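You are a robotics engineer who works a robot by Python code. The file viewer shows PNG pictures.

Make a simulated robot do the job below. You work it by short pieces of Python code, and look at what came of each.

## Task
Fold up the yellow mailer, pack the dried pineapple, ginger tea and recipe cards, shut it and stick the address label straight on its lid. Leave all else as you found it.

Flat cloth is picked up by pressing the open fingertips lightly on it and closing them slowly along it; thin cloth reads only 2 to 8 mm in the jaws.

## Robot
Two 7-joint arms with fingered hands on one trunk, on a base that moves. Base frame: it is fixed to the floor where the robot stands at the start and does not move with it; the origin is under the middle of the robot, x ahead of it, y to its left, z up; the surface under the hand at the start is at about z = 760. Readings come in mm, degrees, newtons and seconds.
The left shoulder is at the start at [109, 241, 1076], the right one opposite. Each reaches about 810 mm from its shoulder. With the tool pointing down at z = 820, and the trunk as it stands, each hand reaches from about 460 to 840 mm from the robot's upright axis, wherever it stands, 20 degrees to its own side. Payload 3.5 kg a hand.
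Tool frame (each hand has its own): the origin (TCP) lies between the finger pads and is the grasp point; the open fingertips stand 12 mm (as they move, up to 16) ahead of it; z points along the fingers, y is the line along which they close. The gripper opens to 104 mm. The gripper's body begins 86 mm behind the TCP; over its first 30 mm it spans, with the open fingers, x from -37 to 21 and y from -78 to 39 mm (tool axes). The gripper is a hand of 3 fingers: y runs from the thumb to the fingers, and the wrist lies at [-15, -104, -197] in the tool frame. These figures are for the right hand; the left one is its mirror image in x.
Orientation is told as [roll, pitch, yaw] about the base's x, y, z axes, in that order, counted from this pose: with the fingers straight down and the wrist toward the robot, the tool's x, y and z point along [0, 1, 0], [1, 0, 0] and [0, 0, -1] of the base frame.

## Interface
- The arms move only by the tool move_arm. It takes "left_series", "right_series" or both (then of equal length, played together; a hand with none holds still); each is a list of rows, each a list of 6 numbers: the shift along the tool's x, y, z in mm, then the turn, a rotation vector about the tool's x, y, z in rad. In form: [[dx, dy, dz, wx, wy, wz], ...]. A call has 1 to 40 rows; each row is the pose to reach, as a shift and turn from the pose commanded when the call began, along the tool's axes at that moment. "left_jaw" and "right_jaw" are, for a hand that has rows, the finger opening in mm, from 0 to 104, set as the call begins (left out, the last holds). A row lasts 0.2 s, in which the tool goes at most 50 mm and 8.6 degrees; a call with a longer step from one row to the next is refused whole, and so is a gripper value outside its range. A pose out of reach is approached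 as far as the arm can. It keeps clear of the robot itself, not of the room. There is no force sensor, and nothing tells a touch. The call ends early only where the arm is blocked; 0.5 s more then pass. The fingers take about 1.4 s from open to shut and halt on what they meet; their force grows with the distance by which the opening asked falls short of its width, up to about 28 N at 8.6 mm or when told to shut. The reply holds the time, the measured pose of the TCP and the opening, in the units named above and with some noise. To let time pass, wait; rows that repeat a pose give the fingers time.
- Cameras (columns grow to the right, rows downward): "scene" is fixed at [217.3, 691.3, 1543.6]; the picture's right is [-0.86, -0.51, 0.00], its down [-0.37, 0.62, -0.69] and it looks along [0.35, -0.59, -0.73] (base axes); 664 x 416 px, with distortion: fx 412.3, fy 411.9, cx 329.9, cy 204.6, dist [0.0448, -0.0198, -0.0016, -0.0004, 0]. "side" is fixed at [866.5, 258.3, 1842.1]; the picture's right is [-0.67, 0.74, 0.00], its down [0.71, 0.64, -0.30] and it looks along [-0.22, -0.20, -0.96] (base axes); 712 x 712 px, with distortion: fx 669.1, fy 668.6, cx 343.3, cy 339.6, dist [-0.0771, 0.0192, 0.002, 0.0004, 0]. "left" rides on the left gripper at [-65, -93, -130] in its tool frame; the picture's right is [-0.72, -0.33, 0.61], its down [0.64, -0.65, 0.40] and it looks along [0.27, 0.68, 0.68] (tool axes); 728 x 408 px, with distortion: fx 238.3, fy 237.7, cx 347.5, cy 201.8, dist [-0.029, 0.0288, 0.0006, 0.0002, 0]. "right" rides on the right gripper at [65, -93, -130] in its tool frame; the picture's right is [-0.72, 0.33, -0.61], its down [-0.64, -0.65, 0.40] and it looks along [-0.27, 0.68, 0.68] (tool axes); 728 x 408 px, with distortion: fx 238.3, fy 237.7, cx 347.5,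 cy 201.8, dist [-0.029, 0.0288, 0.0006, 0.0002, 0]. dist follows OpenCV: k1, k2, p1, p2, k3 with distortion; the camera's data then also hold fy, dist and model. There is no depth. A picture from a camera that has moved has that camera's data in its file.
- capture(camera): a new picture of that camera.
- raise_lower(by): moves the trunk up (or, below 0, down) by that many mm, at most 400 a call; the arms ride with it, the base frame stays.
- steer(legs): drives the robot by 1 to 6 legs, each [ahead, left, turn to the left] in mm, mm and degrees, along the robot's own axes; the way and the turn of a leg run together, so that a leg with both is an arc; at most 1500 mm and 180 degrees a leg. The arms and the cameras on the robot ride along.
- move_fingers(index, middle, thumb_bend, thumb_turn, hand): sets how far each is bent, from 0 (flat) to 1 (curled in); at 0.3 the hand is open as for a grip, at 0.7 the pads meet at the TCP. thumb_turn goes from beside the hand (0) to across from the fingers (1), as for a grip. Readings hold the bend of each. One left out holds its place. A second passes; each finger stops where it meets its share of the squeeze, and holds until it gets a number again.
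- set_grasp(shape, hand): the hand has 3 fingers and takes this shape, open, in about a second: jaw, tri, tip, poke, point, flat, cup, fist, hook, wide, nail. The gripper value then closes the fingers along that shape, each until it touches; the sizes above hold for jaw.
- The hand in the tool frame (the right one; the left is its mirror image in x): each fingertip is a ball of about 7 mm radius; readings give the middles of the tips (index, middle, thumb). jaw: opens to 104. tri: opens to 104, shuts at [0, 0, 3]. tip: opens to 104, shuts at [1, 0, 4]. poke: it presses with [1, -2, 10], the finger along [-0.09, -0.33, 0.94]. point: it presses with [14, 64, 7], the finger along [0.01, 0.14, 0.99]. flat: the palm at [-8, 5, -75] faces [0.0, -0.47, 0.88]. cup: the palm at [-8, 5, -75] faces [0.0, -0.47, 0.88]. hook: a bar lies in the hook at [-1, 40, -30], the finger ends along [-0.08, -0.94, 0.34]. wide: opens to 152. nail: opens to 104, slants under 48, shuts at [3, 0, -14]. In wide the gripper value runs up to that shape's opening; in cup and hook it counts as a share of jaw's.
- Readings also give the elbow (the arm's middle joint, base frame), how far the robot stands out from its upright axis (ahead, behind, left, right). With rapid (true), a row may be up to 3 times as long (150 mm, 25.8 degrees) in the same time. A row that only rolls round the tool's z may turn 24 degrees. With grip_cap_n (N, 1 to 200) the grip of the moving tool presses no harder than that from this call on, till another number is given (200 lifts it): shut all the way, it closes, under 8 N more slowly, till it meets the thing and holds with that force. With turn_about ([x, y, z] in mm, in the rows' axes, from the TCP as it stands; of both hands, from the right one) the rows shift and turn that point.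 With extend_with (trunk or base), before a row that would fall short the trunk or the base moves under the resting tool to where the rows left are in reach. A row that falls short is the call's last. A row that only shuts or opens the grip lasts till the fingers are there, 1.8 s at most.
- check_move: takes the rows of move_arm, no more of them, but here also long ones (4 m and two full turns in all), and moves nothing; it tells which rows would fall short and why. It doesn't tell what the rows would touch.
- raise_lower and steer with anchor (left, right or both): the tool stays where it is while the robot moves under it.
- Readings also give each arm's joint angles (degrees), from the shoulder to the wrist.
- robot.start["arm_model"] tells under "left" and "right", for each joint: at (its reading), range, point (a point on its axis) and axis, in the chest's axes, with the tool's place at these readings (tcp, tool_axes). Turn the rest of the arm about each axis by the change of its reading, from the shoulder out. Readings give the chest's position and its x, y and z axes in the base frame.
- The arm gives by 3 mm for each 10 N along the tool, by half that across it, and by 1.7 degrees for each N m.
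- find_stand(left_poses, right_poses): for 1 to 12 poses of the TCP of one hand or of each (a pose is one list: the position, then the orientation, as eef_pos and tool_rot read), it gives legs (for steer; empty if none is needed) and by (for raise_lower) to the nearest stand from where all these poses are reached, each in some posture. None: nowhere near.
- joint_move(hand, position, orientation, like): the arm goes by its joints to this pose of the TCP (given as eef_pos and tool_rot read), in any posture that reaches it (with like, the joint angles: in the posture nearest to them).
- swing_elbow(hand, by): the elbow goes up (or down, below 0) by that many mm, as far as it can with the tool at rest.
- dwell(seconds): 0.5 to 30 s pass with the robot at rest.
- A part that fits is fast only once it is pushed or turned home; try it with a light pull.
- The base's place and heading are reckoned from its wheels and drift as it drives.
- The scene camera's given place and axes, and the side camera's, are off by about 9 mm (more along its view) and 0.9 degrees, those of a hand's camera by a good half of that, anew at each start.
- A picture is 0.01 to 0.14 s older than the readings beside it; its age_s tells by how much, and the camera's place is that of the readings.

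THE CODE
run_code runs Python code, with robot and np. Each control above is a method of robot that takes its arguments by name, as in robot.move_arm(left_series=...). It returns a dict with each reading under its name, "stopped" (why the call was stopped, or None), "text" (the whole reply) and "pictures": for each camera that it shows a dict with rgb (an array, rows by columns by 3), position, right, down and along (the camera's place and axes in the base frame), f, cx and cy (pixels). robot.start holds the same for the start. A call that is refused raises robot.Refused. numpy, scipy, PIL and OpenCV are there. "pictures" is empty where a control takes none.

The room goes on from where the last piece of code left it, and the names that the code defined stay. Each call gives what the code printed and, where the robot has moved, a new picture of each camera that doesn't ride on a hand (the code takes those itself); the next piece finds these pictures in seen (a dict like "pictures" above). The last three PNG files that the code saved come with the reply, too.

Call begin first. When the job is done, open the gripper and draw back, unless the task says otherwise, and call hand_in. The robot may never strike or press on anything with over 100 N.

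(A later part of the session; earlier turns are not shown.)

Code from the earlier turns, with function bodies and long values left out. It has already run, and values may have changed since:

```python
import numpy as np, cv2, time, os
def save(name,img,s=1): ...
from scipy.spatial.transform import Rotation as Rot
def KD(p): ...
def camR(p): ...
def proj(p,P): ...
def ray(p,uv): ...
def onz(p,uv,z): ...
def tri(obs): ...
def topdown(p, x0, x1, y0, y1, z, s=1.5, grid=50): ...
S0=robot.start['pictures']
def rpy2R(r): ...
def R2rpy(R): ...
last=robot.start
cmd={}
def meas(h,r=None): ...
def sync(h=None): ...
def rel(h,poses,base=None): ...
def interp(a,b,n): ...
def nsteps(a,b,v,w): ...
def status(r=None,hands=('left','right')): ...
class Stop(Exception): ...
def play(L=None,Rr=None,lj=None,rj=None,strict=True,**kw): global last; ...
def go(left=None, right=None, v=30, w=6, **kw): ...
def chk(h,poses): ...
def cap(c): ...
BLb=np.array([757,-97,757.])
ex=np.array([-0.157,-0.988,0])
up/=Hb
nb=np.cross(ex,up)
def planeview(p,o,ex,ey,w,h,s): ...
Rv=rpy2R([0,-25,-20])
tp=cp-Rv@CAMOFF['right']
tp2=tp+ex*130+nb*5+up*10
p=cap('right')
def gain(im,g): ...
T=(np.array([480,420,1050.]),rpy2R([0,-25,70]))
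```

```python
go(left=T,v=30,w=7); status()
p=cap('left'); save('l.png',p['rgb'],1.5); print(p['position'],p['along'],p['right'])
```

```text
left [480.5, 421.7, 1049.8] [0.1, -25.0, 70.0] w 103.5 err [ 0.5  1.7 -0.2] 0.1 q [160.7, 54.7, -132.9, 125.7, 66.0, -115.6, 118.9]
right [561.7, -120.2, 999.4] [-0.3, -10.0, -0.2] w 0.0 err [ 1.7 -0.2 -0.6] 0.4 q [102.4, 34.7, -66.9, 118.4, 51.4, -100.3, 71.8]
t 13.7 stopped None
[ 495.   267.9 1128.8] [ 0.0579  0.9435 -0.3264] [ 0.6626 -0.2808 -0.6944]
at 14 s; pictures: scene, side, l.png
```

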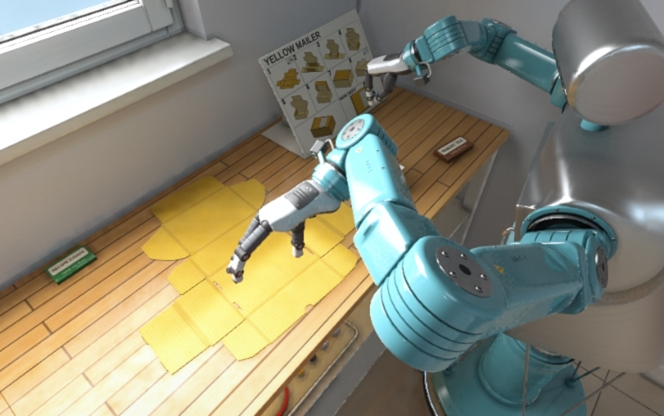

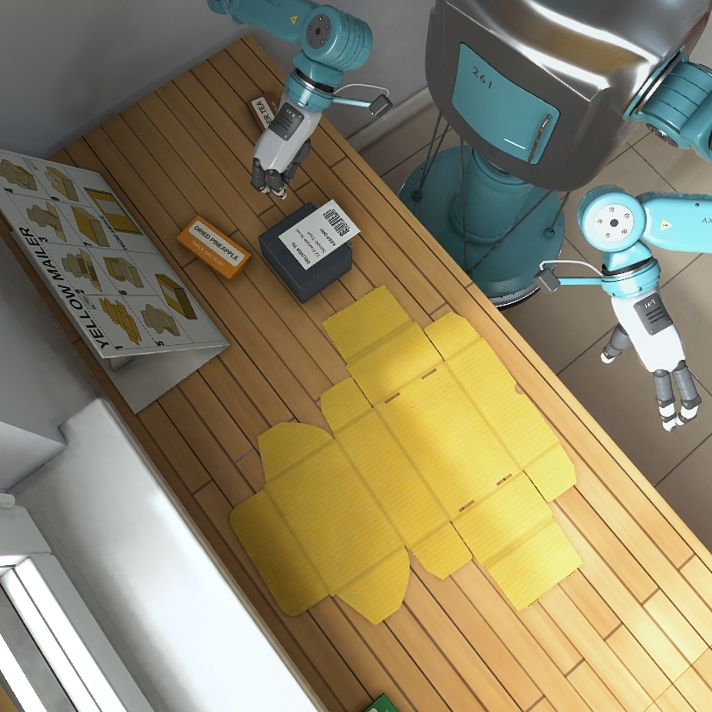

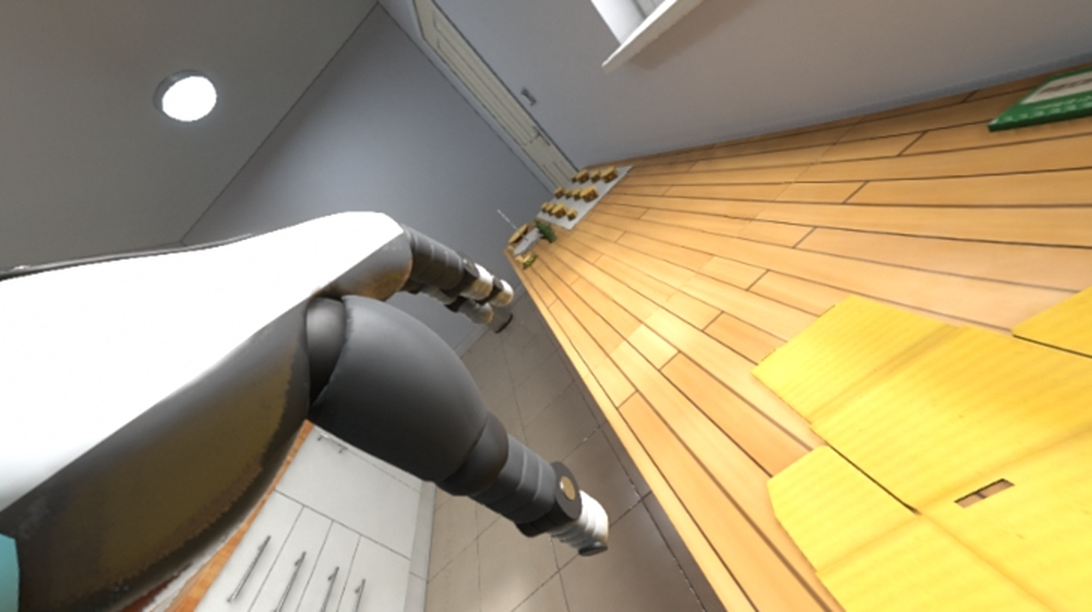

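```python
print('cabinet foot',onz(p,[(420/1.5,560/1.5),(436/1.5,487/1.5),(412/1.5,608/1.5)],0))
print('sill',tri([(S0['side'],(103,398)),(S0['scene'],(231,45))]))
go(left=(np.array([520,230,1020.]),rpy2R([0,-10,0])),right=(np.array([520,-230,1020.]),rpy2R([0,-10,0])),v=30,w=7); status()
last=robot.steer(legs=[[40,300,0]]); print(last['text'])
```

```text
cabinet foot [[-784.27045821 1970.60305452    0.        ]
 [-624.98437913 2372.58512269    0.        ]
 [-842.12685871 1761.35020477    0.        ]]
sill (array([ 941.99112472,  -57.41539952, 1062.13004495]), [12.9, 12.9])
left [521.3, 229.4, 1019.4] [0.0, -10.1, -0.1] w 103.5 err [ 1.3 -0.6 -0.6] 0.1 q [146.2, 60.0, -110.9, 129.7, 71.1, -72.4, 73.0]
right [520.4, -230.6, 1018.7] [-0.2, -10.0, -0.2] w 0.0 err [ 0.4 -0.6 -1.3] 0.3 q [99.6, 57.3, -56.9, 129.8, 61.9, -96.3, 63.0]
t 16.5 stopped None
clock: 18.8
left_eef_pos: [559.0, 535.9, 1019.1]
left_tool_rot: [-0.2, -10.0, 0.2]
left_grip_width: 103.5
left_shape: jaw
left_bend: [0.3, 0.3, 0.3, 0.97]
left_fingertips: [[-6.2, 57.6, 2.8], [10.8, 58.2, 4.1], [0.0, -59.0, 2.0]]
left_joint angles: [146.2, 60.2, -110.8, 129.7, 71.0, -72.3, 73.0]
left_elbow: [281.6, 793.0, 1181.9]
right_eef_pos: [559.6, 74.9, 1019.0]
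right_tool_rot: [-0.3, -10.0, 0.0]
right_grip_width: 0.0
right_shape: jaw
right_bend: [0.71, 0.72, 0.74, 1.0]
right_fingertips: [[6.2, 2.1, 3.8], [-11.4, 0.2, 1.7], [-0.9, -1.5, 1.6]]
right_joint angles: [99.6, 57.2, -57.0, 129.8, 61.9, -96.4, 63.1]
right_elbow: [337.1, -177.4, 1074.3]
trunk travel left (down, up): [-175.0, 579.0]
robot x, y, heading: [39.8, 300.0, 0.2]
stands out: [593.0, 240.0, 556.0, 551.0]
chest position: [129.2, 303.0, 1080.8]
chest axes: [[0.9684, 0.0038, -0.2495], [-0.004, 1.0, -0.0002], [0.2495, 0.0012, 0.9684]]
at 19 s; pictures: scene, side
```

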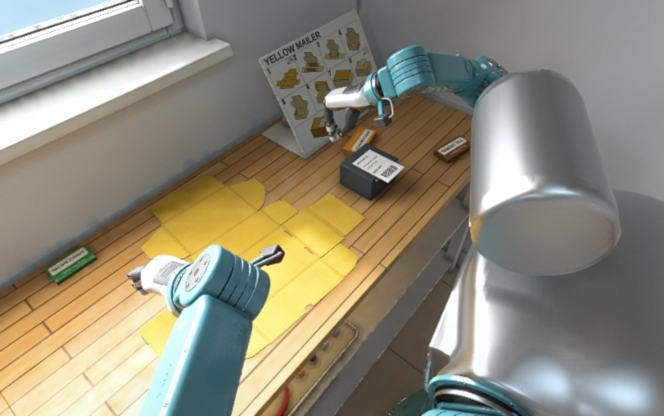

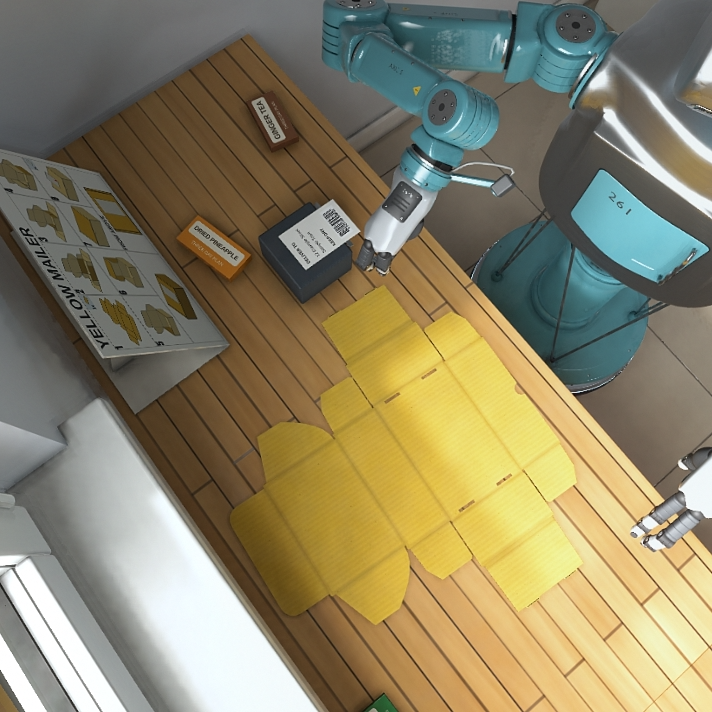

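```python
last=robot.steer(legs=[[10,120,0],[0,0,-13.5]]); sync(); status(); print(last['robot x, y, heading'],last['chest position'])
```

```text
left [608.8, 528.0, 1021.3] [-0.2, -10.1, -13.2] w 103.5 err [0. 0. 0.] 0.0 q [146.2, 60.1, -110.8, 129.6, 71.0, -72.3, 73.0]
right [503.8, 79.4, 1018.9] [-0.3, -10.0, -13.4] w 0.0 err [0. 0. 0.] 0.0 q [99.6, 57.2, -56.9, 129.8, 61.9, -96.4, 63.1]
t 21.0 stopped None
[48.1, 423.4, -13.3] [138.0, 402.3, 1080.1]
at 21 s; pictures: scene, side
```

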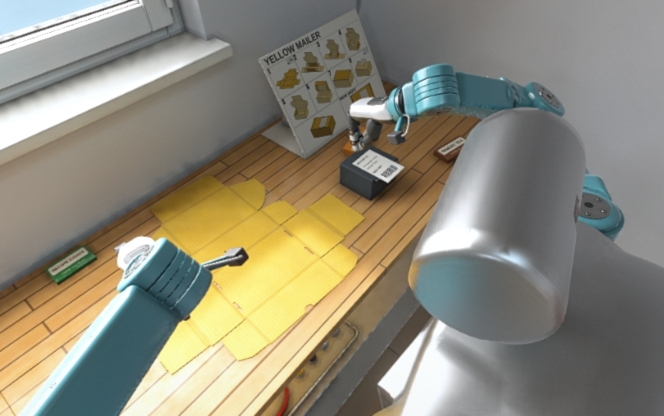

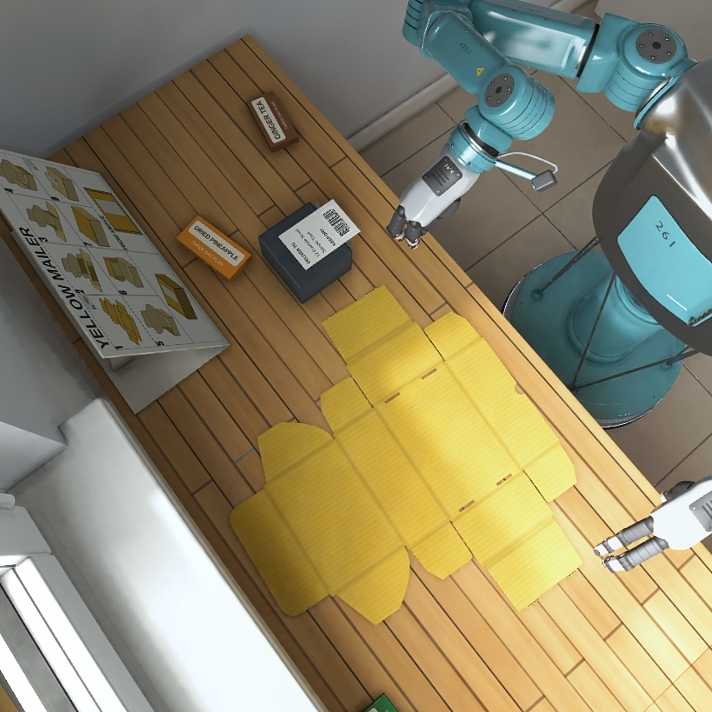

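```python
WO=np.array([630,285,760.]); WY=-13.5
def Rz(a): return Rot.from_euler('z',a,degrees=True).as_matrix()
def Wp(u,v,z,r=0,p=0,y=0): return (WO+Rz(WY)@np.array([u,v,z],float),Rz(WY)@rpy2R([r,p,y]))
def toW(P): return (np.array(P,float)-WO)@Rz(WY)
def fromW(P): return WO+np.array(P,float)@Rz(WY).T
def jm(h,pose,like=None):
    global last
    a=dict(hand=h,position=[float(x) for x in pose[0]],orientation=[float(x) for x in R2rpy(pose[1])])
    if like is not None: a['like']=[float(x) for x in like]
    last=robot.joint_move(**a); cmd[h]=(np.array(pose[0],float),pose[1])
    if last['stopped']: print('JM stopped',last['text']); sync(h); raise Stop(last['stopped'])
def dwell(s):
    global last
    last=robot.dwell(seconds=s); return last
jm('left',Wp(-80,230,260,0,-10,0),like=[90,50,-50,130,62,-100,63]); status()
views=[]
def grab(h):
    p=dict(cap(h)); p['tcp']=meas(h); p['cmd']=cmd[h]; p['hand']=h; views.append(p); return p
seq=[((-60,200,200,0,0,0),(-60,-200,200,0,0,0)),
     ((-40,140,140,0,10,-30),(-40,-140,140,0,10,30)),
     ((80,160,180,0,0,-50),(80,-160,180,0,0,50)),
     ((120,200,140,0,-10,0),(120,-200,140,0,-10,0)),
     ((20,280,160,-15,0,-60),(20,-260,180,15,0,60)),
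     ((-100,220,130,0,0,-20),(-100,-220,130,0,0,20))]
for i,(a,b) in enumerate(seq):
    go(left=Wp(*a),right=Wp(*b),v=35,w=7,lj=0 if i==0 else None); dwell(0.8); status()
    grab('left'); grab('right')
save('l.png',np.vstack([np.hstack([views[2*i]['rgb'],views[2*i+1]['rgb']]) for i in range(3)]))
save('r.png',np.vstack([np.hstack([views[2*i]['rgb'],views[2*i+1]['rgb']]) for i in range(3,6)]))
```

```text
left [605.2, 526.7, 1019.8] [0.1, -10.1, -13.8] w 103.5 err [-0.7 -0.6 -0.2] 0.3 q [91.9, 54.1, -47.4, 130.3, 59.6, -101.0, 60.1]
right [502.0, 79.7, 1020.0] [-0.3, -10.0, -13.4] w 0.0 err [-1.8  0.3  1.1] 0.0 q [99.8, 57.3, -57.4, 129.8, 61.9, -96.1, 63.2]
t 23.4 stopped None
left [619.2, 493.2, 961.0] [-0.1, -0.3, -13.4] w 58.9 err [ 0.9 -0.3  1. ] 0.3 q [88.4, 46.1, -53.5, 121.4, 57.2, -101.2, 60.1]
right [524.7, 105.3, 961.0] [0.3, -0.1, -13.5] w 0.0 err [-0.3  0.8  1. ] 0.3 q [95.3, 49.6, -62.1, 121.9, 61.0, -96.4, 63.7]
t 25.0 stopped None
left [625.3, 430.4, 901.3] [0.0, 10.0, -43.7] w 0.1 err [ 1.5 -0.1  1.3] 0.2 q [85.7, 36.0, -58.0, 103.8, 65.9, -89.7, 28.2]
right [557.7, 157.4, 901.0] [0.2, 9.8, 16.6] w 0.0 err [-0.7 -0.8  1. ] 0.3 q [91.0, 39.4, -65.4, 105.0, 69.7, -84.7, 31.1]
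t 27.5 stopped None
left [744.4, 420.8, 940.0] [-0.1, 0.1, -63.3] w 0.1 err [-0.7 -1.1  0. ] 0.2 q [92.3, 26.8, -52.1, 66.4, 77.1, -79.0, -18.0]
right [670.2, 110.9, 939.9] [-0.1, -0.3, 36.3] w 0.0 err [-0.2  0.2 -0.1] 0.4 q [95.5, 30.3, -60.1, 68.1, 82.9, -74.3, -16.4]
t 29.8 stopped None
left [792.8, 450.3, 900.8] [0.1, -9.9, -13.5] w 0.1 err [-0.6 -1.2  0.8] 0.1 q [84.3, 31.4, -57.4, 83.0, 37.9, -73.2, 42.5]
right [700.3, 63.0, 900.9] [0.1, -10.1, -13.6] w 0.0 err [0.3 0.5 0.9] 0.2 q [88.9, 34.5, -65.6, 84.2, 41.8, -70.2, 47.5]
t 32.7 stopped None
left [715.1, 552.6, 921.0] [-15.0, -0.1, -73.5] w 0.1 err [0.3 0.  1. ] 0.1 q [88.5, 38.0, -45.2, 55.9, 95.9, -94.4, -39.8]
right [587.1, 28.6, 941.2] [15.1, -0.4, 46.6] w 0.0 err [-1.7  1.1  1.2] 0.4 q [93.1, 40.3, -54.0, 59.6, 102.9, -90.6, -35.6]
t 36.0 stopped None
left [584.5, 522.5, 891.8] [-0.1, 0.1, -33.5] w 0.1 err [0.4 0.2 1.8] 0.1 q [72.4, 60.9, -49.9, 130.0, 61.2, -80.2, 41.0]
right [480.7, 95.0, 888.5] [0.0, -0.2, 6.5] w 0.0 err [-0.7  0.6 -1.5] 0.2 q [80.6, 64.4, -60.3, 131.0, 61.9, -75.5, 44.4]
t 38.7 stopped None
at 39 s; pictures: scene, side, l.png, r.png
```

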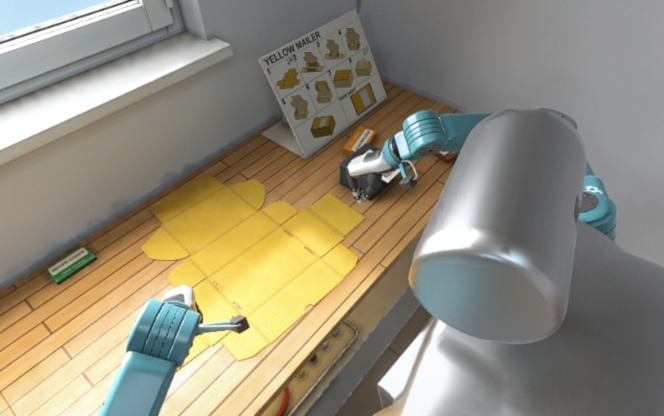

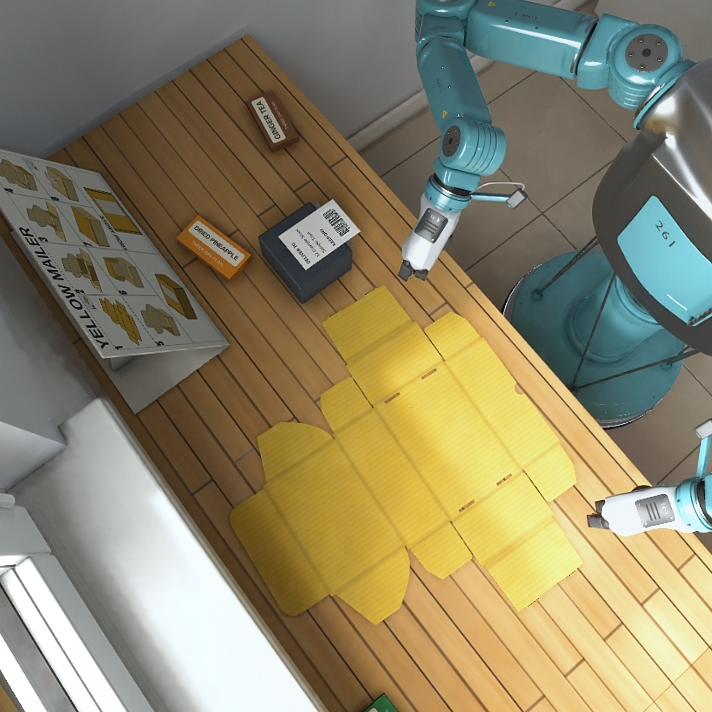

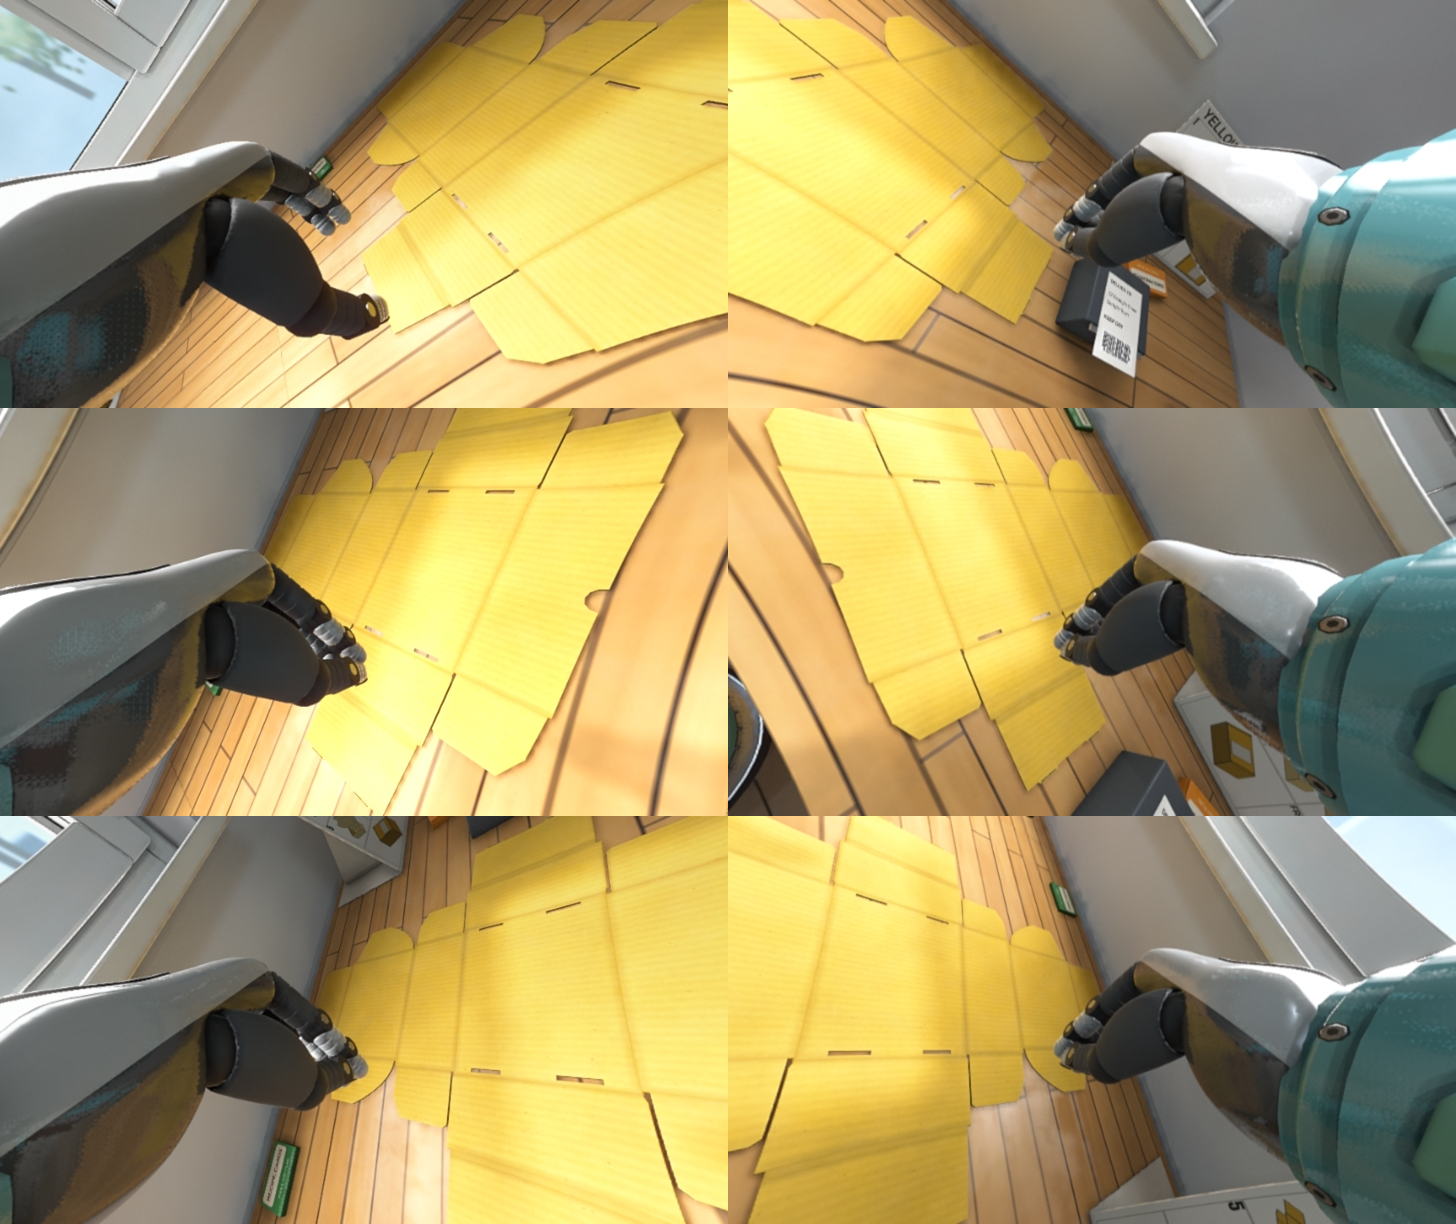

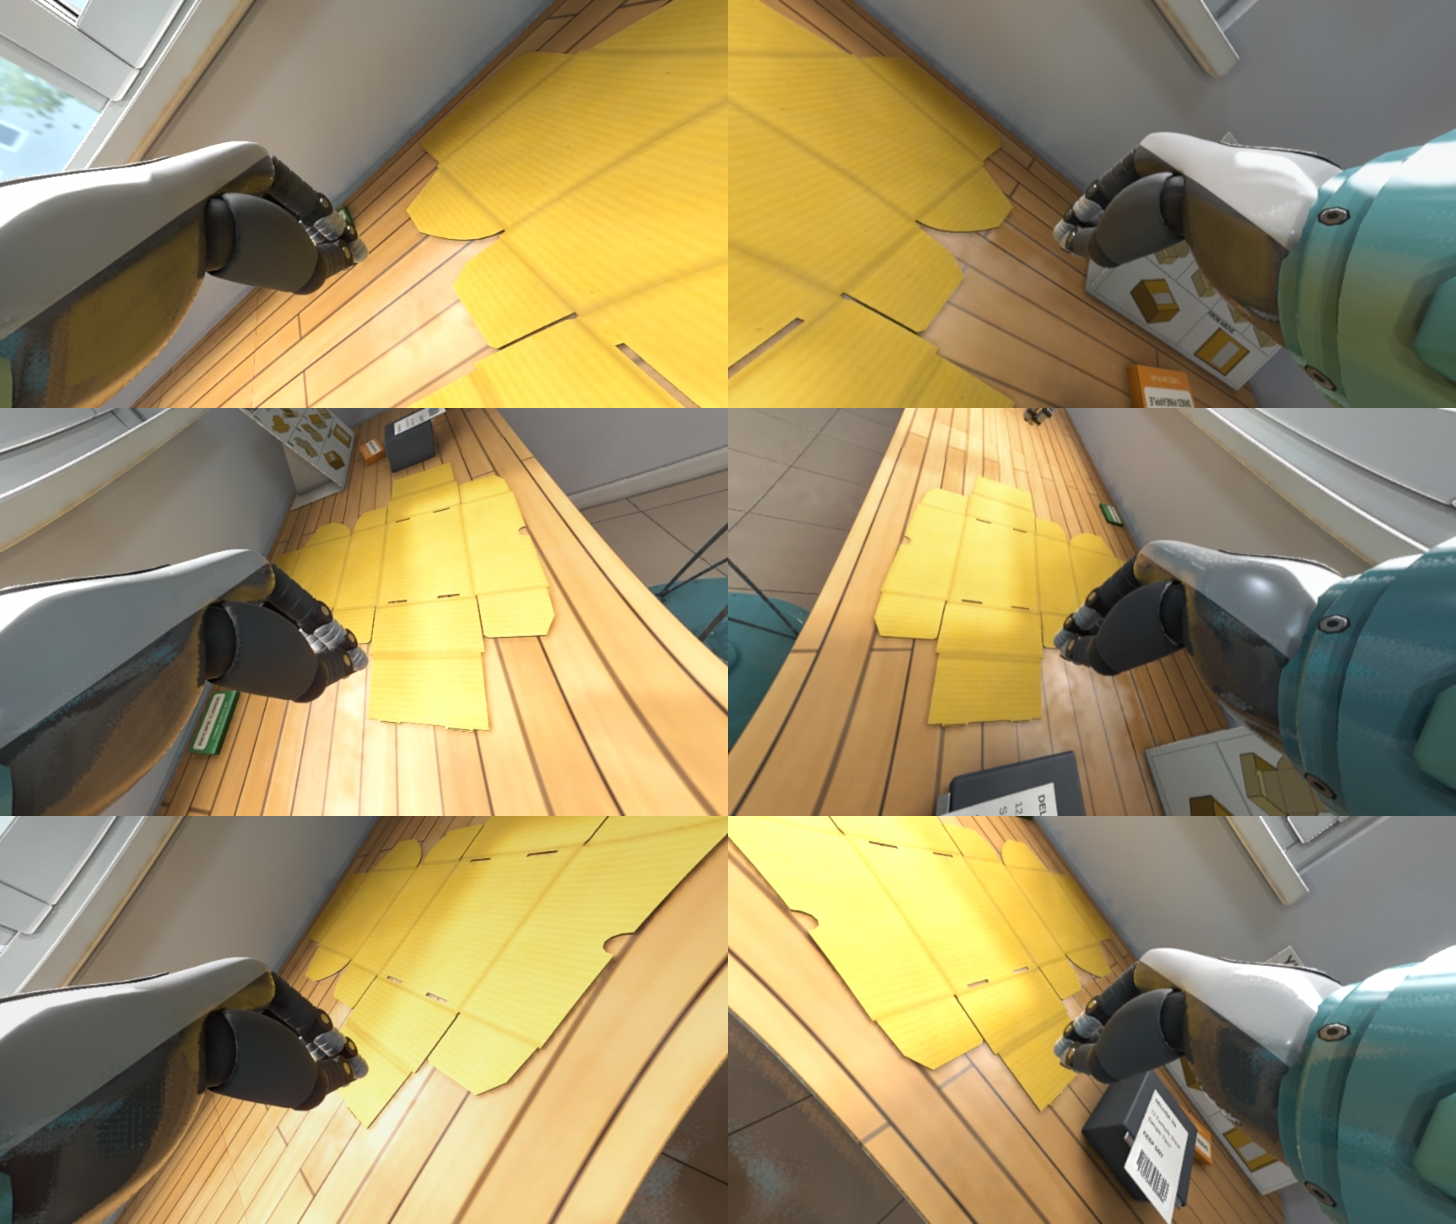

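```python
from scipy.optimize import least_squares
CAL={k:np.zeros(6) for k in ['left','right','side','scene']}
def corr(p,name,d=None):
    d=CAL[name] if d is None else d
    q=dict(p); R=camR(p)
    q['position']=np.array(p['position'])+R.T@d[:3]
    R2=Rot.from_rotvec(d[3:]).as_matrix()@R
    q['right'],q['down'],q['along']=R2; return q
def gridW(u0,u1,v0,v1,z,s):
    U,V=np.meshgrid(u1-np.arange(int((u1-u0)*s))/s,v1-np.arange(int((v1-v0)*s))/s,indexing='ij')
    return fromW(np.c_[U.ravel(),V.ravel(),np.full(U.size,z)]),U.shape
def rect(p,u0,u1,v0,v1,z,s):
    P,sh=gridW(u0,u1,v0,v1,z,s); uv=proj(p,P).reshape(sh+(2,)).astype(np.float32)
    return cv2.remap(p['rgb'],uv[...,0],uv[...,1],cv2.INTER_CUBIC),uv
side0=dict(S0['side']); side0['hand']='side'; side1=dict(seen['side']); side1['hand']='side'
sc0=dict(seen['scene']); sc0['hand']='scene'
allv=[side0,sc0]+views
def handmask(p):
    m=np.ones(p['rgb'].shape[:2],np.uint8)
    if p['hand']=='left': cv2.fillPoly(m,[np.array([[0,165],[255,130],[350,190],[400,310],[380,345],[200,330],[130,408],[0,408]])],0)
    if p['hand']=='right': cv2.fillPoly(m,[np.array([[728,125],[420,120],[315,215],[320,270],[400,285],[480,290],[560,408],[728,408]])],0)
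    m[:4]=0;m[-4:]=0;m[:,:4]=0;m[:,-4:]=0
    return m
BX=(-190,400,-340,400); SS=1.5
def feat(im):
    f=im.astype(np.float32)+8
    g=np.log(f.mean(2)); c=np.log(f[...,1]/f[...,2])*0.5
    out=[]
    for a in (g,c): out.append(cv2.GaussianBlur(a,(0,0),1.2)-cv2.GaussianBlur(a,(0,0),7))
    return np.dstack(out)
ZT=0.
def match(search):
    ref,_=rect(corr(side0,'side'),*BX,ZT,SS); fr=feat(ref)
    g=cv2.GaussianBlur(fr[...,0]+fr[...,1],(0,0),1)
    pts=cv2.goodFeaturesToTrack(g,140,0.02,22,blockSize=13).reshape(-1,2).astype(int)
    hw=24; obs=[]; P0=[]
    pts=[q for q in pts if hw<q[0]<ref.shape[1]-hw-1 and hw<q[1]<ref.shape[0]-hw-1]
    for q in pts: P0.append([BX[1]-q[1]/SS,BX[3]-q[0]/SS])
    for vi,p in enumerate(allv):
        pc=corr(p,p['hand']); im,uv=rect(pc,*BX,ZT,SS); f=feat(im)
        ok=cv2.remap(handmask(p),uv[...,0],uv[...,1],cv2.INTER_NEAREST)
        for k,q in enumerate(pts):
            if vi==0: obs.append((vi,k,*uv[q[1],q[0]])); continue
            x0=max(q[0]-hw-search,0); y0=max(q[1]-hw-search,0)
            win=f[y0:q[1]+hw+search+1,x0:q[0]+hw+search+1]
            r=cv2.matchTemplate(win,fr[q[1]-hw:q[1]+hw+1,q[0]-hw:q[0]+hw+1],cv2.TM_CCOEFF_NORMED)
            j,i=np.unravel_index(r.argmax(),r.shape)
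            if r.max()<0.65 or j in(0,r.shape[0]-1) or i in (0,r.shape[1]-1): continue
            cx=x0+i+hw; cy=y0+j+hw
            if not ok[cy-hw:cy+hw,cx-hw:cx+hw].all(): continue
            dx=0.5*(r[j,i-1]-r[j,i+1])/(r[j,i-1]-2*r[j,i]+r[j,i+1]); dy=0.5*(r[j-1,i]-r[j+1,i])/(r[j-1,i]-2*r[j,i]+r[j+1,i])
            w=proj(pc,fromW([BX[1]-(cy+dy)/SS,BX[3]-(cx+dx)/SS,ZT]))[0]
            obs.append((vi,k,*w))
    return np.array(P0),np.array(obs)
names=['left','right','side','scene']
def solve(P0,obs):
    global ZT
    vi=obs[:,0].astype(int); k=obs[:,1].astype(int); cnt=np.bincount(k); keep=cnt[k]>=3; obs=obs[keep]; vi=vi[keep]; k=k[keep]
    def res(x,full=False):
        Q=np.zeros((len(obs),2)); Wt=np.zeros(len(obs))
        for i,p in enumerate(allv):
            m=vi==i
            if not m.any(): continue
            n=names.index(p['hand']); pc=corr(p,None,x[6*n:6*n+6]*np.array([1,1,1,.001,.001,.001]))
            X=onz(pc,obs[m,2:],760+x[24]); Q[m]=toW(X)[:,:2]
            dd=np.linalg.norm(X-pc['position'],axis=1); Wt[m]=1/(0.6+dd/p['f']*0.4*dd/(pc['position'][2]-760))
        w2=Wt**2*rw
        M=np.c_[np.bincount(k,Q[:,0]*w2),np.bincount(k,Q[:,1]*w2)]/np.maximum(np.bincount(k,w2),1e-9)[:,None]
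        e=(Q-M[k])
        if full: return e,Wt
        pr=x[:24]/np.tile([5,5,5,10,10,10],4)/np.repeat([1,1,2,2],6)
        return np.r_[(e*(Wt*np.sqrt(rw))[:,None]).ravel(),pr]
    x=np.r_[np.concatenate([CAL[n]*np.array([1,1,1,1000,1000,1000]) for n in names]),ZT]
    rw=np.ones(len(obs))
    for it in range(6):
        x=least_squares(res,x).x; e,Wt=res(x,True); rw=1/(1+(np.linalg.norm(e,axis=1)*Wt/1.5)**2)
    for n,nm in enumerate(names): CAL[nm]=x[6*n:6*n+6]*np.array([1,1,1,.001,.001,.001])
    ZT=x[24]
    print('ZT',ZT,{n:np.round(CAL[n]*[1,1,1,57.3,57.3,57.3],2).tolist() for n in names})
    print([(i,int((vi==i).sum()),np.round(np.median(e[vi==i],0),1).tolist(),round(float(np.median(np.linalg.norm(e[vi==i],axis=1))),1)) for i in range(len(allv)) if (vi==i).any()])
t=time.time()
for s in (55,20,10):
    P0,obs=match(s); solve(P0,obs); print(time.time()-t)
```

```text
ZT 3.7499154604132348 {'left': [2.22, -2.1, 9.3, -0.21, 0.05, -0.0], 'right': [1.79, 4.62, -8.34, 0.08, -0.44, -0.48], 'side': [3.88, 5.43, 0.12, 0.3, -0.89, -0.02], 'scene': [-0.21, -4.12, -8.12, -0.13, -0.45, -0.92]}
[(0, 54, [-0.1, 0.1], 0.9), (1, 36, [0.2, 0.2], 1.0), (2, 25, [-0.1, -0.3], 0.8), (3, 31, [0.3, 1.1], 1.4), (4, 26, [-1.3, 0.5], 1.6), (5, 27, [-0.1, -0.7], 1.0), (6, 34, [0.4, -0.6], 0.9), (7, 29, [0.5, 0.4], 1.2), (8, 11, [-0.6, 0.6], 0.7), (9, 16, [-0.2, -0.8], 1.0), (10, 41, [0.4, -0.1], 0.7), (11, 33, [0.4, 0.4], 0.8), (12, 19, [0.8, -0.4], 1.8), (13, 20, [-0.7, -1.0], 1.6)]
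16.38559079170227
ZT 4.3574958438745535 {'left': [1.86, -2.38, 8.97, -0.22, 0.04, -0.0], 'right': [2.13, 4.66, -8.26, 0.03, -0.41, -0.49], 'side': [7.76, 2.49, -0.17, 0.43, -0.71, -0.11], 'scene': [-2.73, -3.38, -8.9, -0.21, -0.59, -0.9]}
[(0, 59, [-0.0, 0.1], 0.8), (1, 40, [-0.0, 0.0], 0.7), (2, 25, [-0.0, -0.3], 0.6), (3, 29, [0.4, 1.1], 1.3), (4, 25, [-1.2, 0.6], 1.4), (5, 27, [-0.2, -0.6], 0.8), (6, 38, [0.4, -0.5], 0.9), (7, 27, [0.3, 0.5], 1.0), (8, 11, [-0.7, 0.6], 0.8), (9, 16, [-0.3, -0.4], 0.7), (10, 42, [0.4, 0.0], 0.7), (11, 37, [0.2, 0.3], 0.8), (12, 18, [0.9, -0.9], 1.5), (13, 18, [-1.1, -0.9], 1.3)]
30.303539514541626
ZT 4.32431579928449 {'left': [1.98, -2.26, 9.02, -0.23, 0.06, 0.02], 'right': [2.26, 4.49, -8.21, 0.04, -0.4, -0.46], 'side': [7.55, 2.81, -0.21, 0.42, -0.71, -0.08], 'scene': [-2.68, -3.17, -9.05, -0.22, -0.58, -0.89]}
[(0, 59, [-0.0, -0.1], 0.8), (1, 41, [-0.0, -0.0], 0.7), (2, 26, [0.0, -0.3], 0.6), (3, 29, [0.3, 1.0], 1.2), (4, 24, [-1.3, 0.6], 1.7), (5, 28, [-0.1, -0.6], 0.8), (6, 37, [0.3, -0.6], 0.8), (7, 28, [0.3, 0.5], 1.1), (8, 11, [-0.7, 0.6], 0.8), (9, 17, [-0.3, -0.3], 0.8), (10, 41, [0.5, 0.0], 0.8), (11, 37, [0.2, 0.3], 0.7), (12, 16, [0.7, -0.9], 1.4), (13, 18, [-1.0, -0.9], 1.3)]
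41.805160999298096
at 39 s; pictures: none, as the robot has not moved
```

```python
def drawgrid(im,u1,v1,s,step=50,lab=True):
    im=im.copy(); H,Wd=im.shape[:2]
    us=np.arange(np.ceil((u1-H/s)/step)*step,u1,step); vs=np.arange(np.ceil((v1-Wd/s)/step)*step,v1,step)
    for u in us:
        r=int(round((u1-u)*s)); cv2.putText(im,str(int(u)),(2,r+4),0,0.4,(255,0,0),1)
        for v in vs: cv2.drawMarker(im,(int(round((v1-v)*s)),r),(0,0,255),cv2.MARKER_CROSS,7,1)
    for v in vs: cv2.putText(im,str(int(v)),(int(round((v1-v)*s))-12,12),0,0.4,(255,0,0),1)
    return im
def mosaic(vs,box,z,s,pw=4):
    acc=0;wsum=0
    P,sh=gridW(*box,z,s)
    for p in vs:
        pc=corr(p,p['hand']); im,uv=rect(pc,*box,z,s)
        m=cv2.distanceTransform(handmask(p),cv2.DIST_L2,3); m=np.clip(m/40,0,1)
        ok=cv2.remap(m,uv[...,0],uv[...,1],cv2.INTER_LINEAR)
        d=np.linalg.norm(P-pc['position'],axis=1).reshape(sh); resol=p['f']/d*np.sqrt((pc['position'][2]-760)/d)
        w=ok*resol**pw+1e-12; acc=acc+im*w[...,None]; wsum=wsum+w
    return (acc/wsum[...,None]).astype(np.uint8)
box=(-190,390,-320,320)
mo=mosaic([side0]+views,box,ZT,2.2)
save('m.png',drawgrid(mo,390,320,2.2))
```

```text
at 39 s; pictures: m.png
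```

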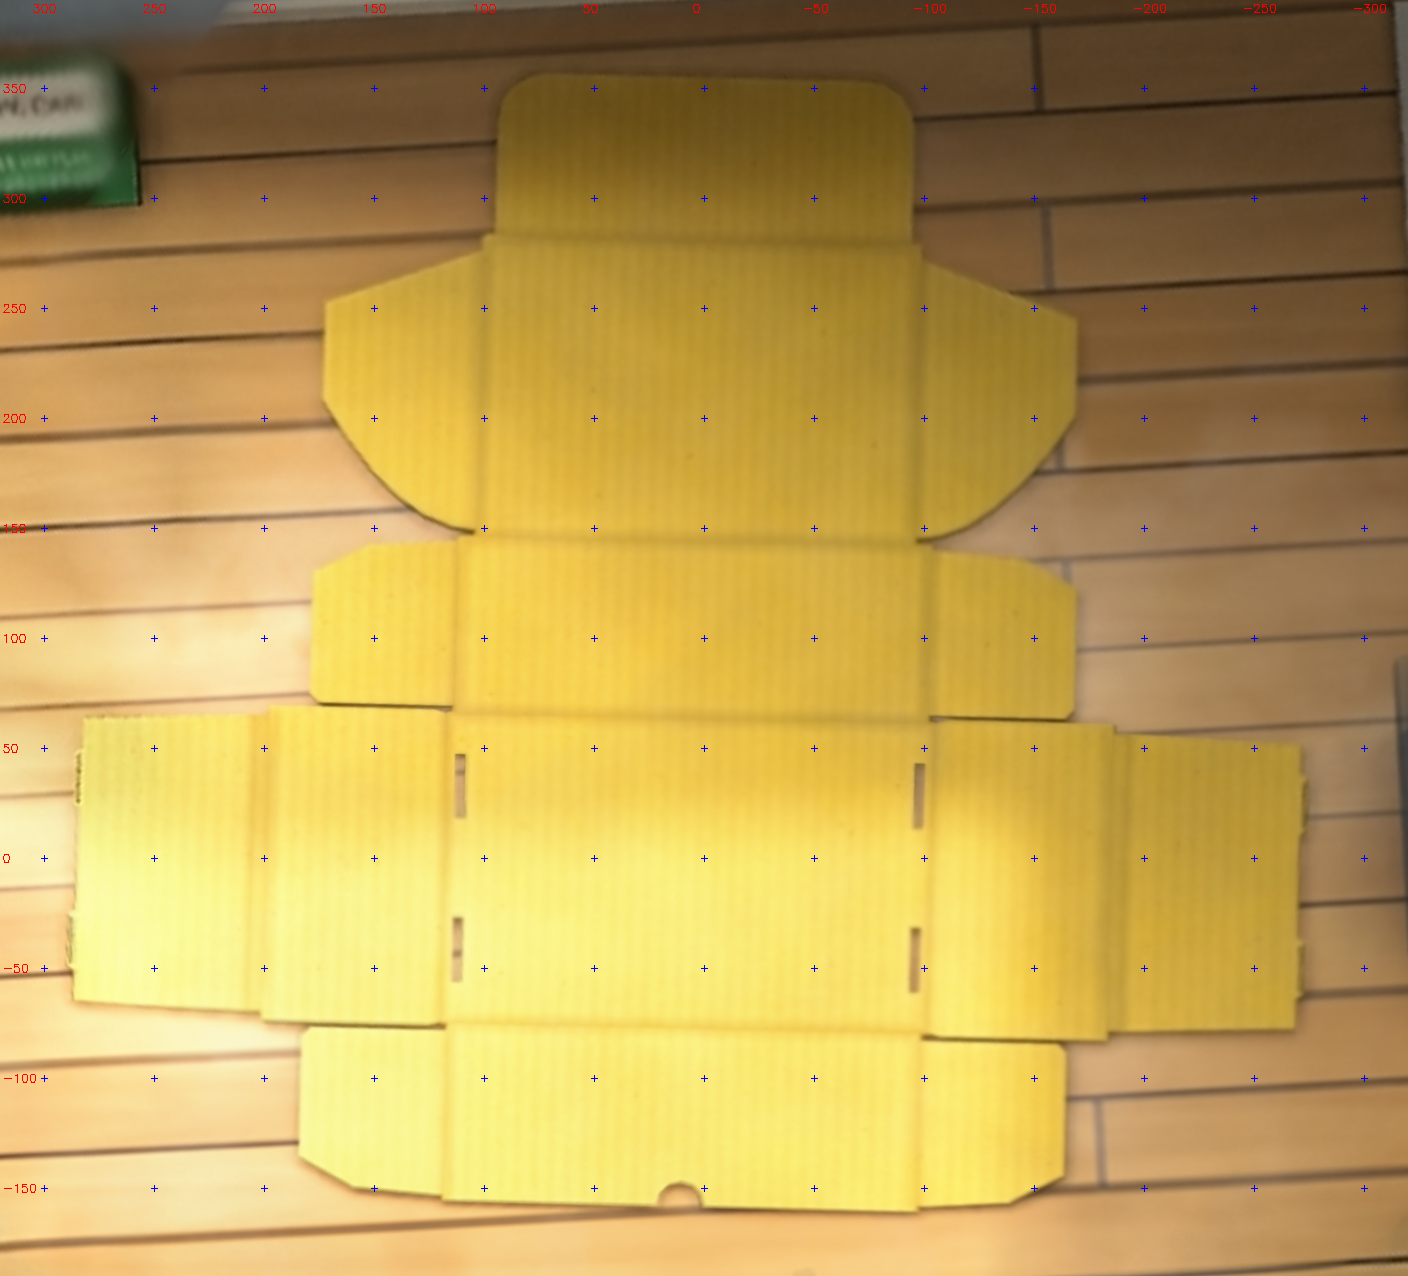

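```python
WO=fromW([-6.7,7.4,0]); WY=-14.8; print(WO)
def sweep(u,v,vs,zs=np.arange(-4,16,1.),hw=14,s=1.5):
    sc=[]
    use=[]
    for p in vs:
        pc=corr(p,p['hand']); im,uv=rect(pc,u-hw,u+hw,v-hw,v+hw,4,s)
        ok=cv2.remap(handmask(p),uv[...,0],uv[...,1],cv2.INTER_NEAREST)
        d=np.linalg.norm(fromW([u,v,0])-pc['position'])
        if ok.all() and d/p['f']<2.0: use.append(pc)
    if len(use)<3: return None
    for z in zs:
        F=[]
        for pc in use:
            im,_=rect(pc,u-hw,u+hw,v-hw,v+hw,z,s); f=im.astype(np.float32)+8
            a=cv2.GaussianBlur(np.log(f[...,1]/f[...,0])*2+np.log(f.mean(2))*0.5,(0,0),1.2); a-=a.mean(); a/=np.linalg.norm(a); F.append(a.ravel())
        F=np.array(F); C=F@F.T; n=len(F); sc.append((C.sum()-n)/(n*n-n))
    i=int(np.argmax(sc)); return len(use),zs[i],round(float(sc[i]),2)
for nm,(u,v) in dict(slotL=(37,104),slotL2=(-37,104),slotR=(37,-104),slotR2=(-37,-104),notch=(-147,0),fL=(-150,108),fR=(-150,-108),earFL=(-135,170),earFR=(-135,-170),earBL=(135,170),earBR=(135,-170),rollL=(-64,278),rollR=(-64,-278),rollL2=(64,278),rollR2=(64,-278),dblL=(-70,195),dblR=(-70,-195),dustL=(210,171),dustR=(210,-171),tuckL=(355,90),tuckR=(355,-90),wood=(-110,-188),wood2=(190,-172)).items():
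    print(nm,sweep(u,v,[side0]+views))
```

```text
[625.21261723 293.75962135 760.        ]
slotL (9, np.float64(4.0), 0.66)
slotL2 (9, np.float64(4.0), 0.85)
slotR (9, np.float64(5.0), 0.63)
slotR2 (9, np.float64(5.0), 0.9)
notch (6, np.float64(4.0), 0.89)
fL (6, np.float64(4.0), 0.93)
fR (6, np.float64(4.0), 0.93)
earFL (5, np.float64(4.0), 0.86)
earFR (5, np.float64(4.0), 0.91)
earBL (3, np.float64(6.0), 0.75)
earBR (5, np.float64(3.0), 0.02)
rollL None
rollR (4, np.float64(5.0), 0.83)
rollL2 None
rollR2 (3, np.float64(4.0), 0.12)
dblL (5, np.float64(5.0), 0.78)
dblR (5, np.float64(7.0), 0.55)
dustL None
dustR None
tuckL None
tuckR (3, np.float64(2.0), 0.63)
wood (5, np.float64(4.0), 0.55)
wood2 None
at 39 s; pictures: none, as the robot has not moved
```

```python
def shape(h,s):
    global last
    last=robot.set_grasp(shape=s,hand=h); return last
def fing(h,**k):
    global last
    last=robot.move_fingers(hand=h,**k); return last
def jaw(h,w,n=1,**kw):
    global last
    return play(**{('L' if h=='left' else 'Rr'):[cmd[h]]*n,('lj' if h=='left' else 'rj'):w},**kw)
def cc(c):
    p=corr(cap(c),c); p['hand']=c; return p
def look(p,target,fov_mm,size=500,up=(0,0,1)):
    # virtual pinhole view centred on target, upright
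    o=np.array(p['position']); a=np.array(target,float)-o; d=np.linalg.norm(a); a/=d
    r=np.cross(a,up); r/=np.linalg.norm(r); dn=np.cross(a,r)
    if np.isscalar(size): size=(size,size)
    f=size[0]*d/fov_mm
    X,Y=np.meshgrid(np.arange(size[0])-size[0]/2,np.arange(size[1])-size[1]/2)
    P=o+(a+X.reshape(-1,1)/f*r+Y.reshape(-1,1)/f*dn)*d
    uv=proj(p,P).reshape(X.shape+(2,)).astype(np.float32)
    return dict(rgb=cv2.remap(p['rgb'],uv[...,0],uv[...,1],cv2.INTER_CUBIC),position=o,right=r,down=dn,along=a,f=f,fy=f,cx=size[0]/2,cy=size[1]/2,dist=np.zeros(5))
def tips(h,r=None):
    r=r or last; p,R=meas(h,r); return p+np.array(r[h+'_fingertips'])@R.T
Lp=Wp(60,130,150,0,-30,-70); Rp=Wp(-60,-30,170,0,0,0)
print(chk('left',[Lp])[:200]); 
go(left=Lp,right=Rp,v=35,w=7); status()
ims=[]
for s,w in [('jaw',104),('nail',104),('nail',40),('nail',10),('poke',None),('point',None),('flat',None),('hook',None)]:
    shape('right',s)
    if w is not None and w<104: jaw('right',w); dwell(1.5)
    dwell(0.7)
    print(s,w,last['right_grip_width'],last['right_bend'],last['right_fingertips'])
    p=cc('left'); q=look(p,Rp[0]+[0,0,40],220,400); im=q['rgb'].copy()
    for t in proj(q,tips('right')): cv2.circle(im,(int(t[0]),int(t[1])),2,(255,0,0),-1)
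    cv2.putText(im,f'{s} {w}',(5,20),0,0.6,(255,0,0),2); ims.append(im)
save('a.png',np.vstack([np.hstack(ims[:4]),np.hstack(ims[4:])]))
```

```text
every row is in reach
left fingertips at the last pose, as now bent (base frame): [[711.0, 403.0, 908.0], [725.0, 402.0, 908.0], [718.0, 402.0, 911.0]]
left [716.9, 402.7, 910.0] [-0.2, -30.0, -84.8] w 0.1 err [ 0.5 -1.4  0. ] 0.2 q [74.2, 33.2, -41.0, 70.3, 107.2, -64.4, -55.5]
right [559.0, 280.3, 930.2] [0.0, 0.0, -14.9] w 0.0 err [-0.5  0.2  0.2] 0.1 q [100.5, 17.6, -75.5, 110.1, 52.8, -103.2, 84.4]
t 41.2 stopped None
jaw 104 98.3 [0.3, 0.3, 0.34, 0.97] [[5.5, 58.0, 3.2], [-11.2, 58.5, 3.7], [0.4, -59.7, 2.4]]
nail 104 98.6 [0.3, 0.93, 0.34, 0.97] [[-0.1, 57.8, 2.1], [-9.5, -3.5, -46.9], [0.4, -59.7, 2.4]]
nail 40 40.2 [0.65, 0.93, 0.42, 1.0] [[1.3, 26.9, -14.2], [-8.4, -4.6, -47.1], [1.0, -27.5, -14.6]]
nail 10 9.8 [0.74, 0.93, 0.5, 1.0] [[2.5, 11.3, -12.9], [-8.8, -4.0, -46.4], [2.6, -12.8, -15.4]]
poke None 0.3 [0.71, 0.93, 1.0, 0.99] [[2.3, 0.6, 3.1], [-8.5, -3.4, -46.3], [6.7, -3.3, -40.9]]
point None 95.9 [0.29, 1.0, 0.98, 0.87] [[13.6, 61.8, 0.0], [-10.1, -6.7, -58.1], [18.1, 30.9, -27.5]]
flat None 0.0 [0.0, 0.0, 0.32, 0.0] [[10.1, 96.4, -24.1], [-11.0, 105.1, -20.0], [40.4, 57.3, -47.2]]
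hook None 40.1 [0.59, 0.53, 0.75, 0.13] [[7.9, 33.7, -16.5], [-10.0, 36.9, -10.0], [49.1, 48.9, -41.4]]
at 62 s; pictures: scene, side, a.png
```

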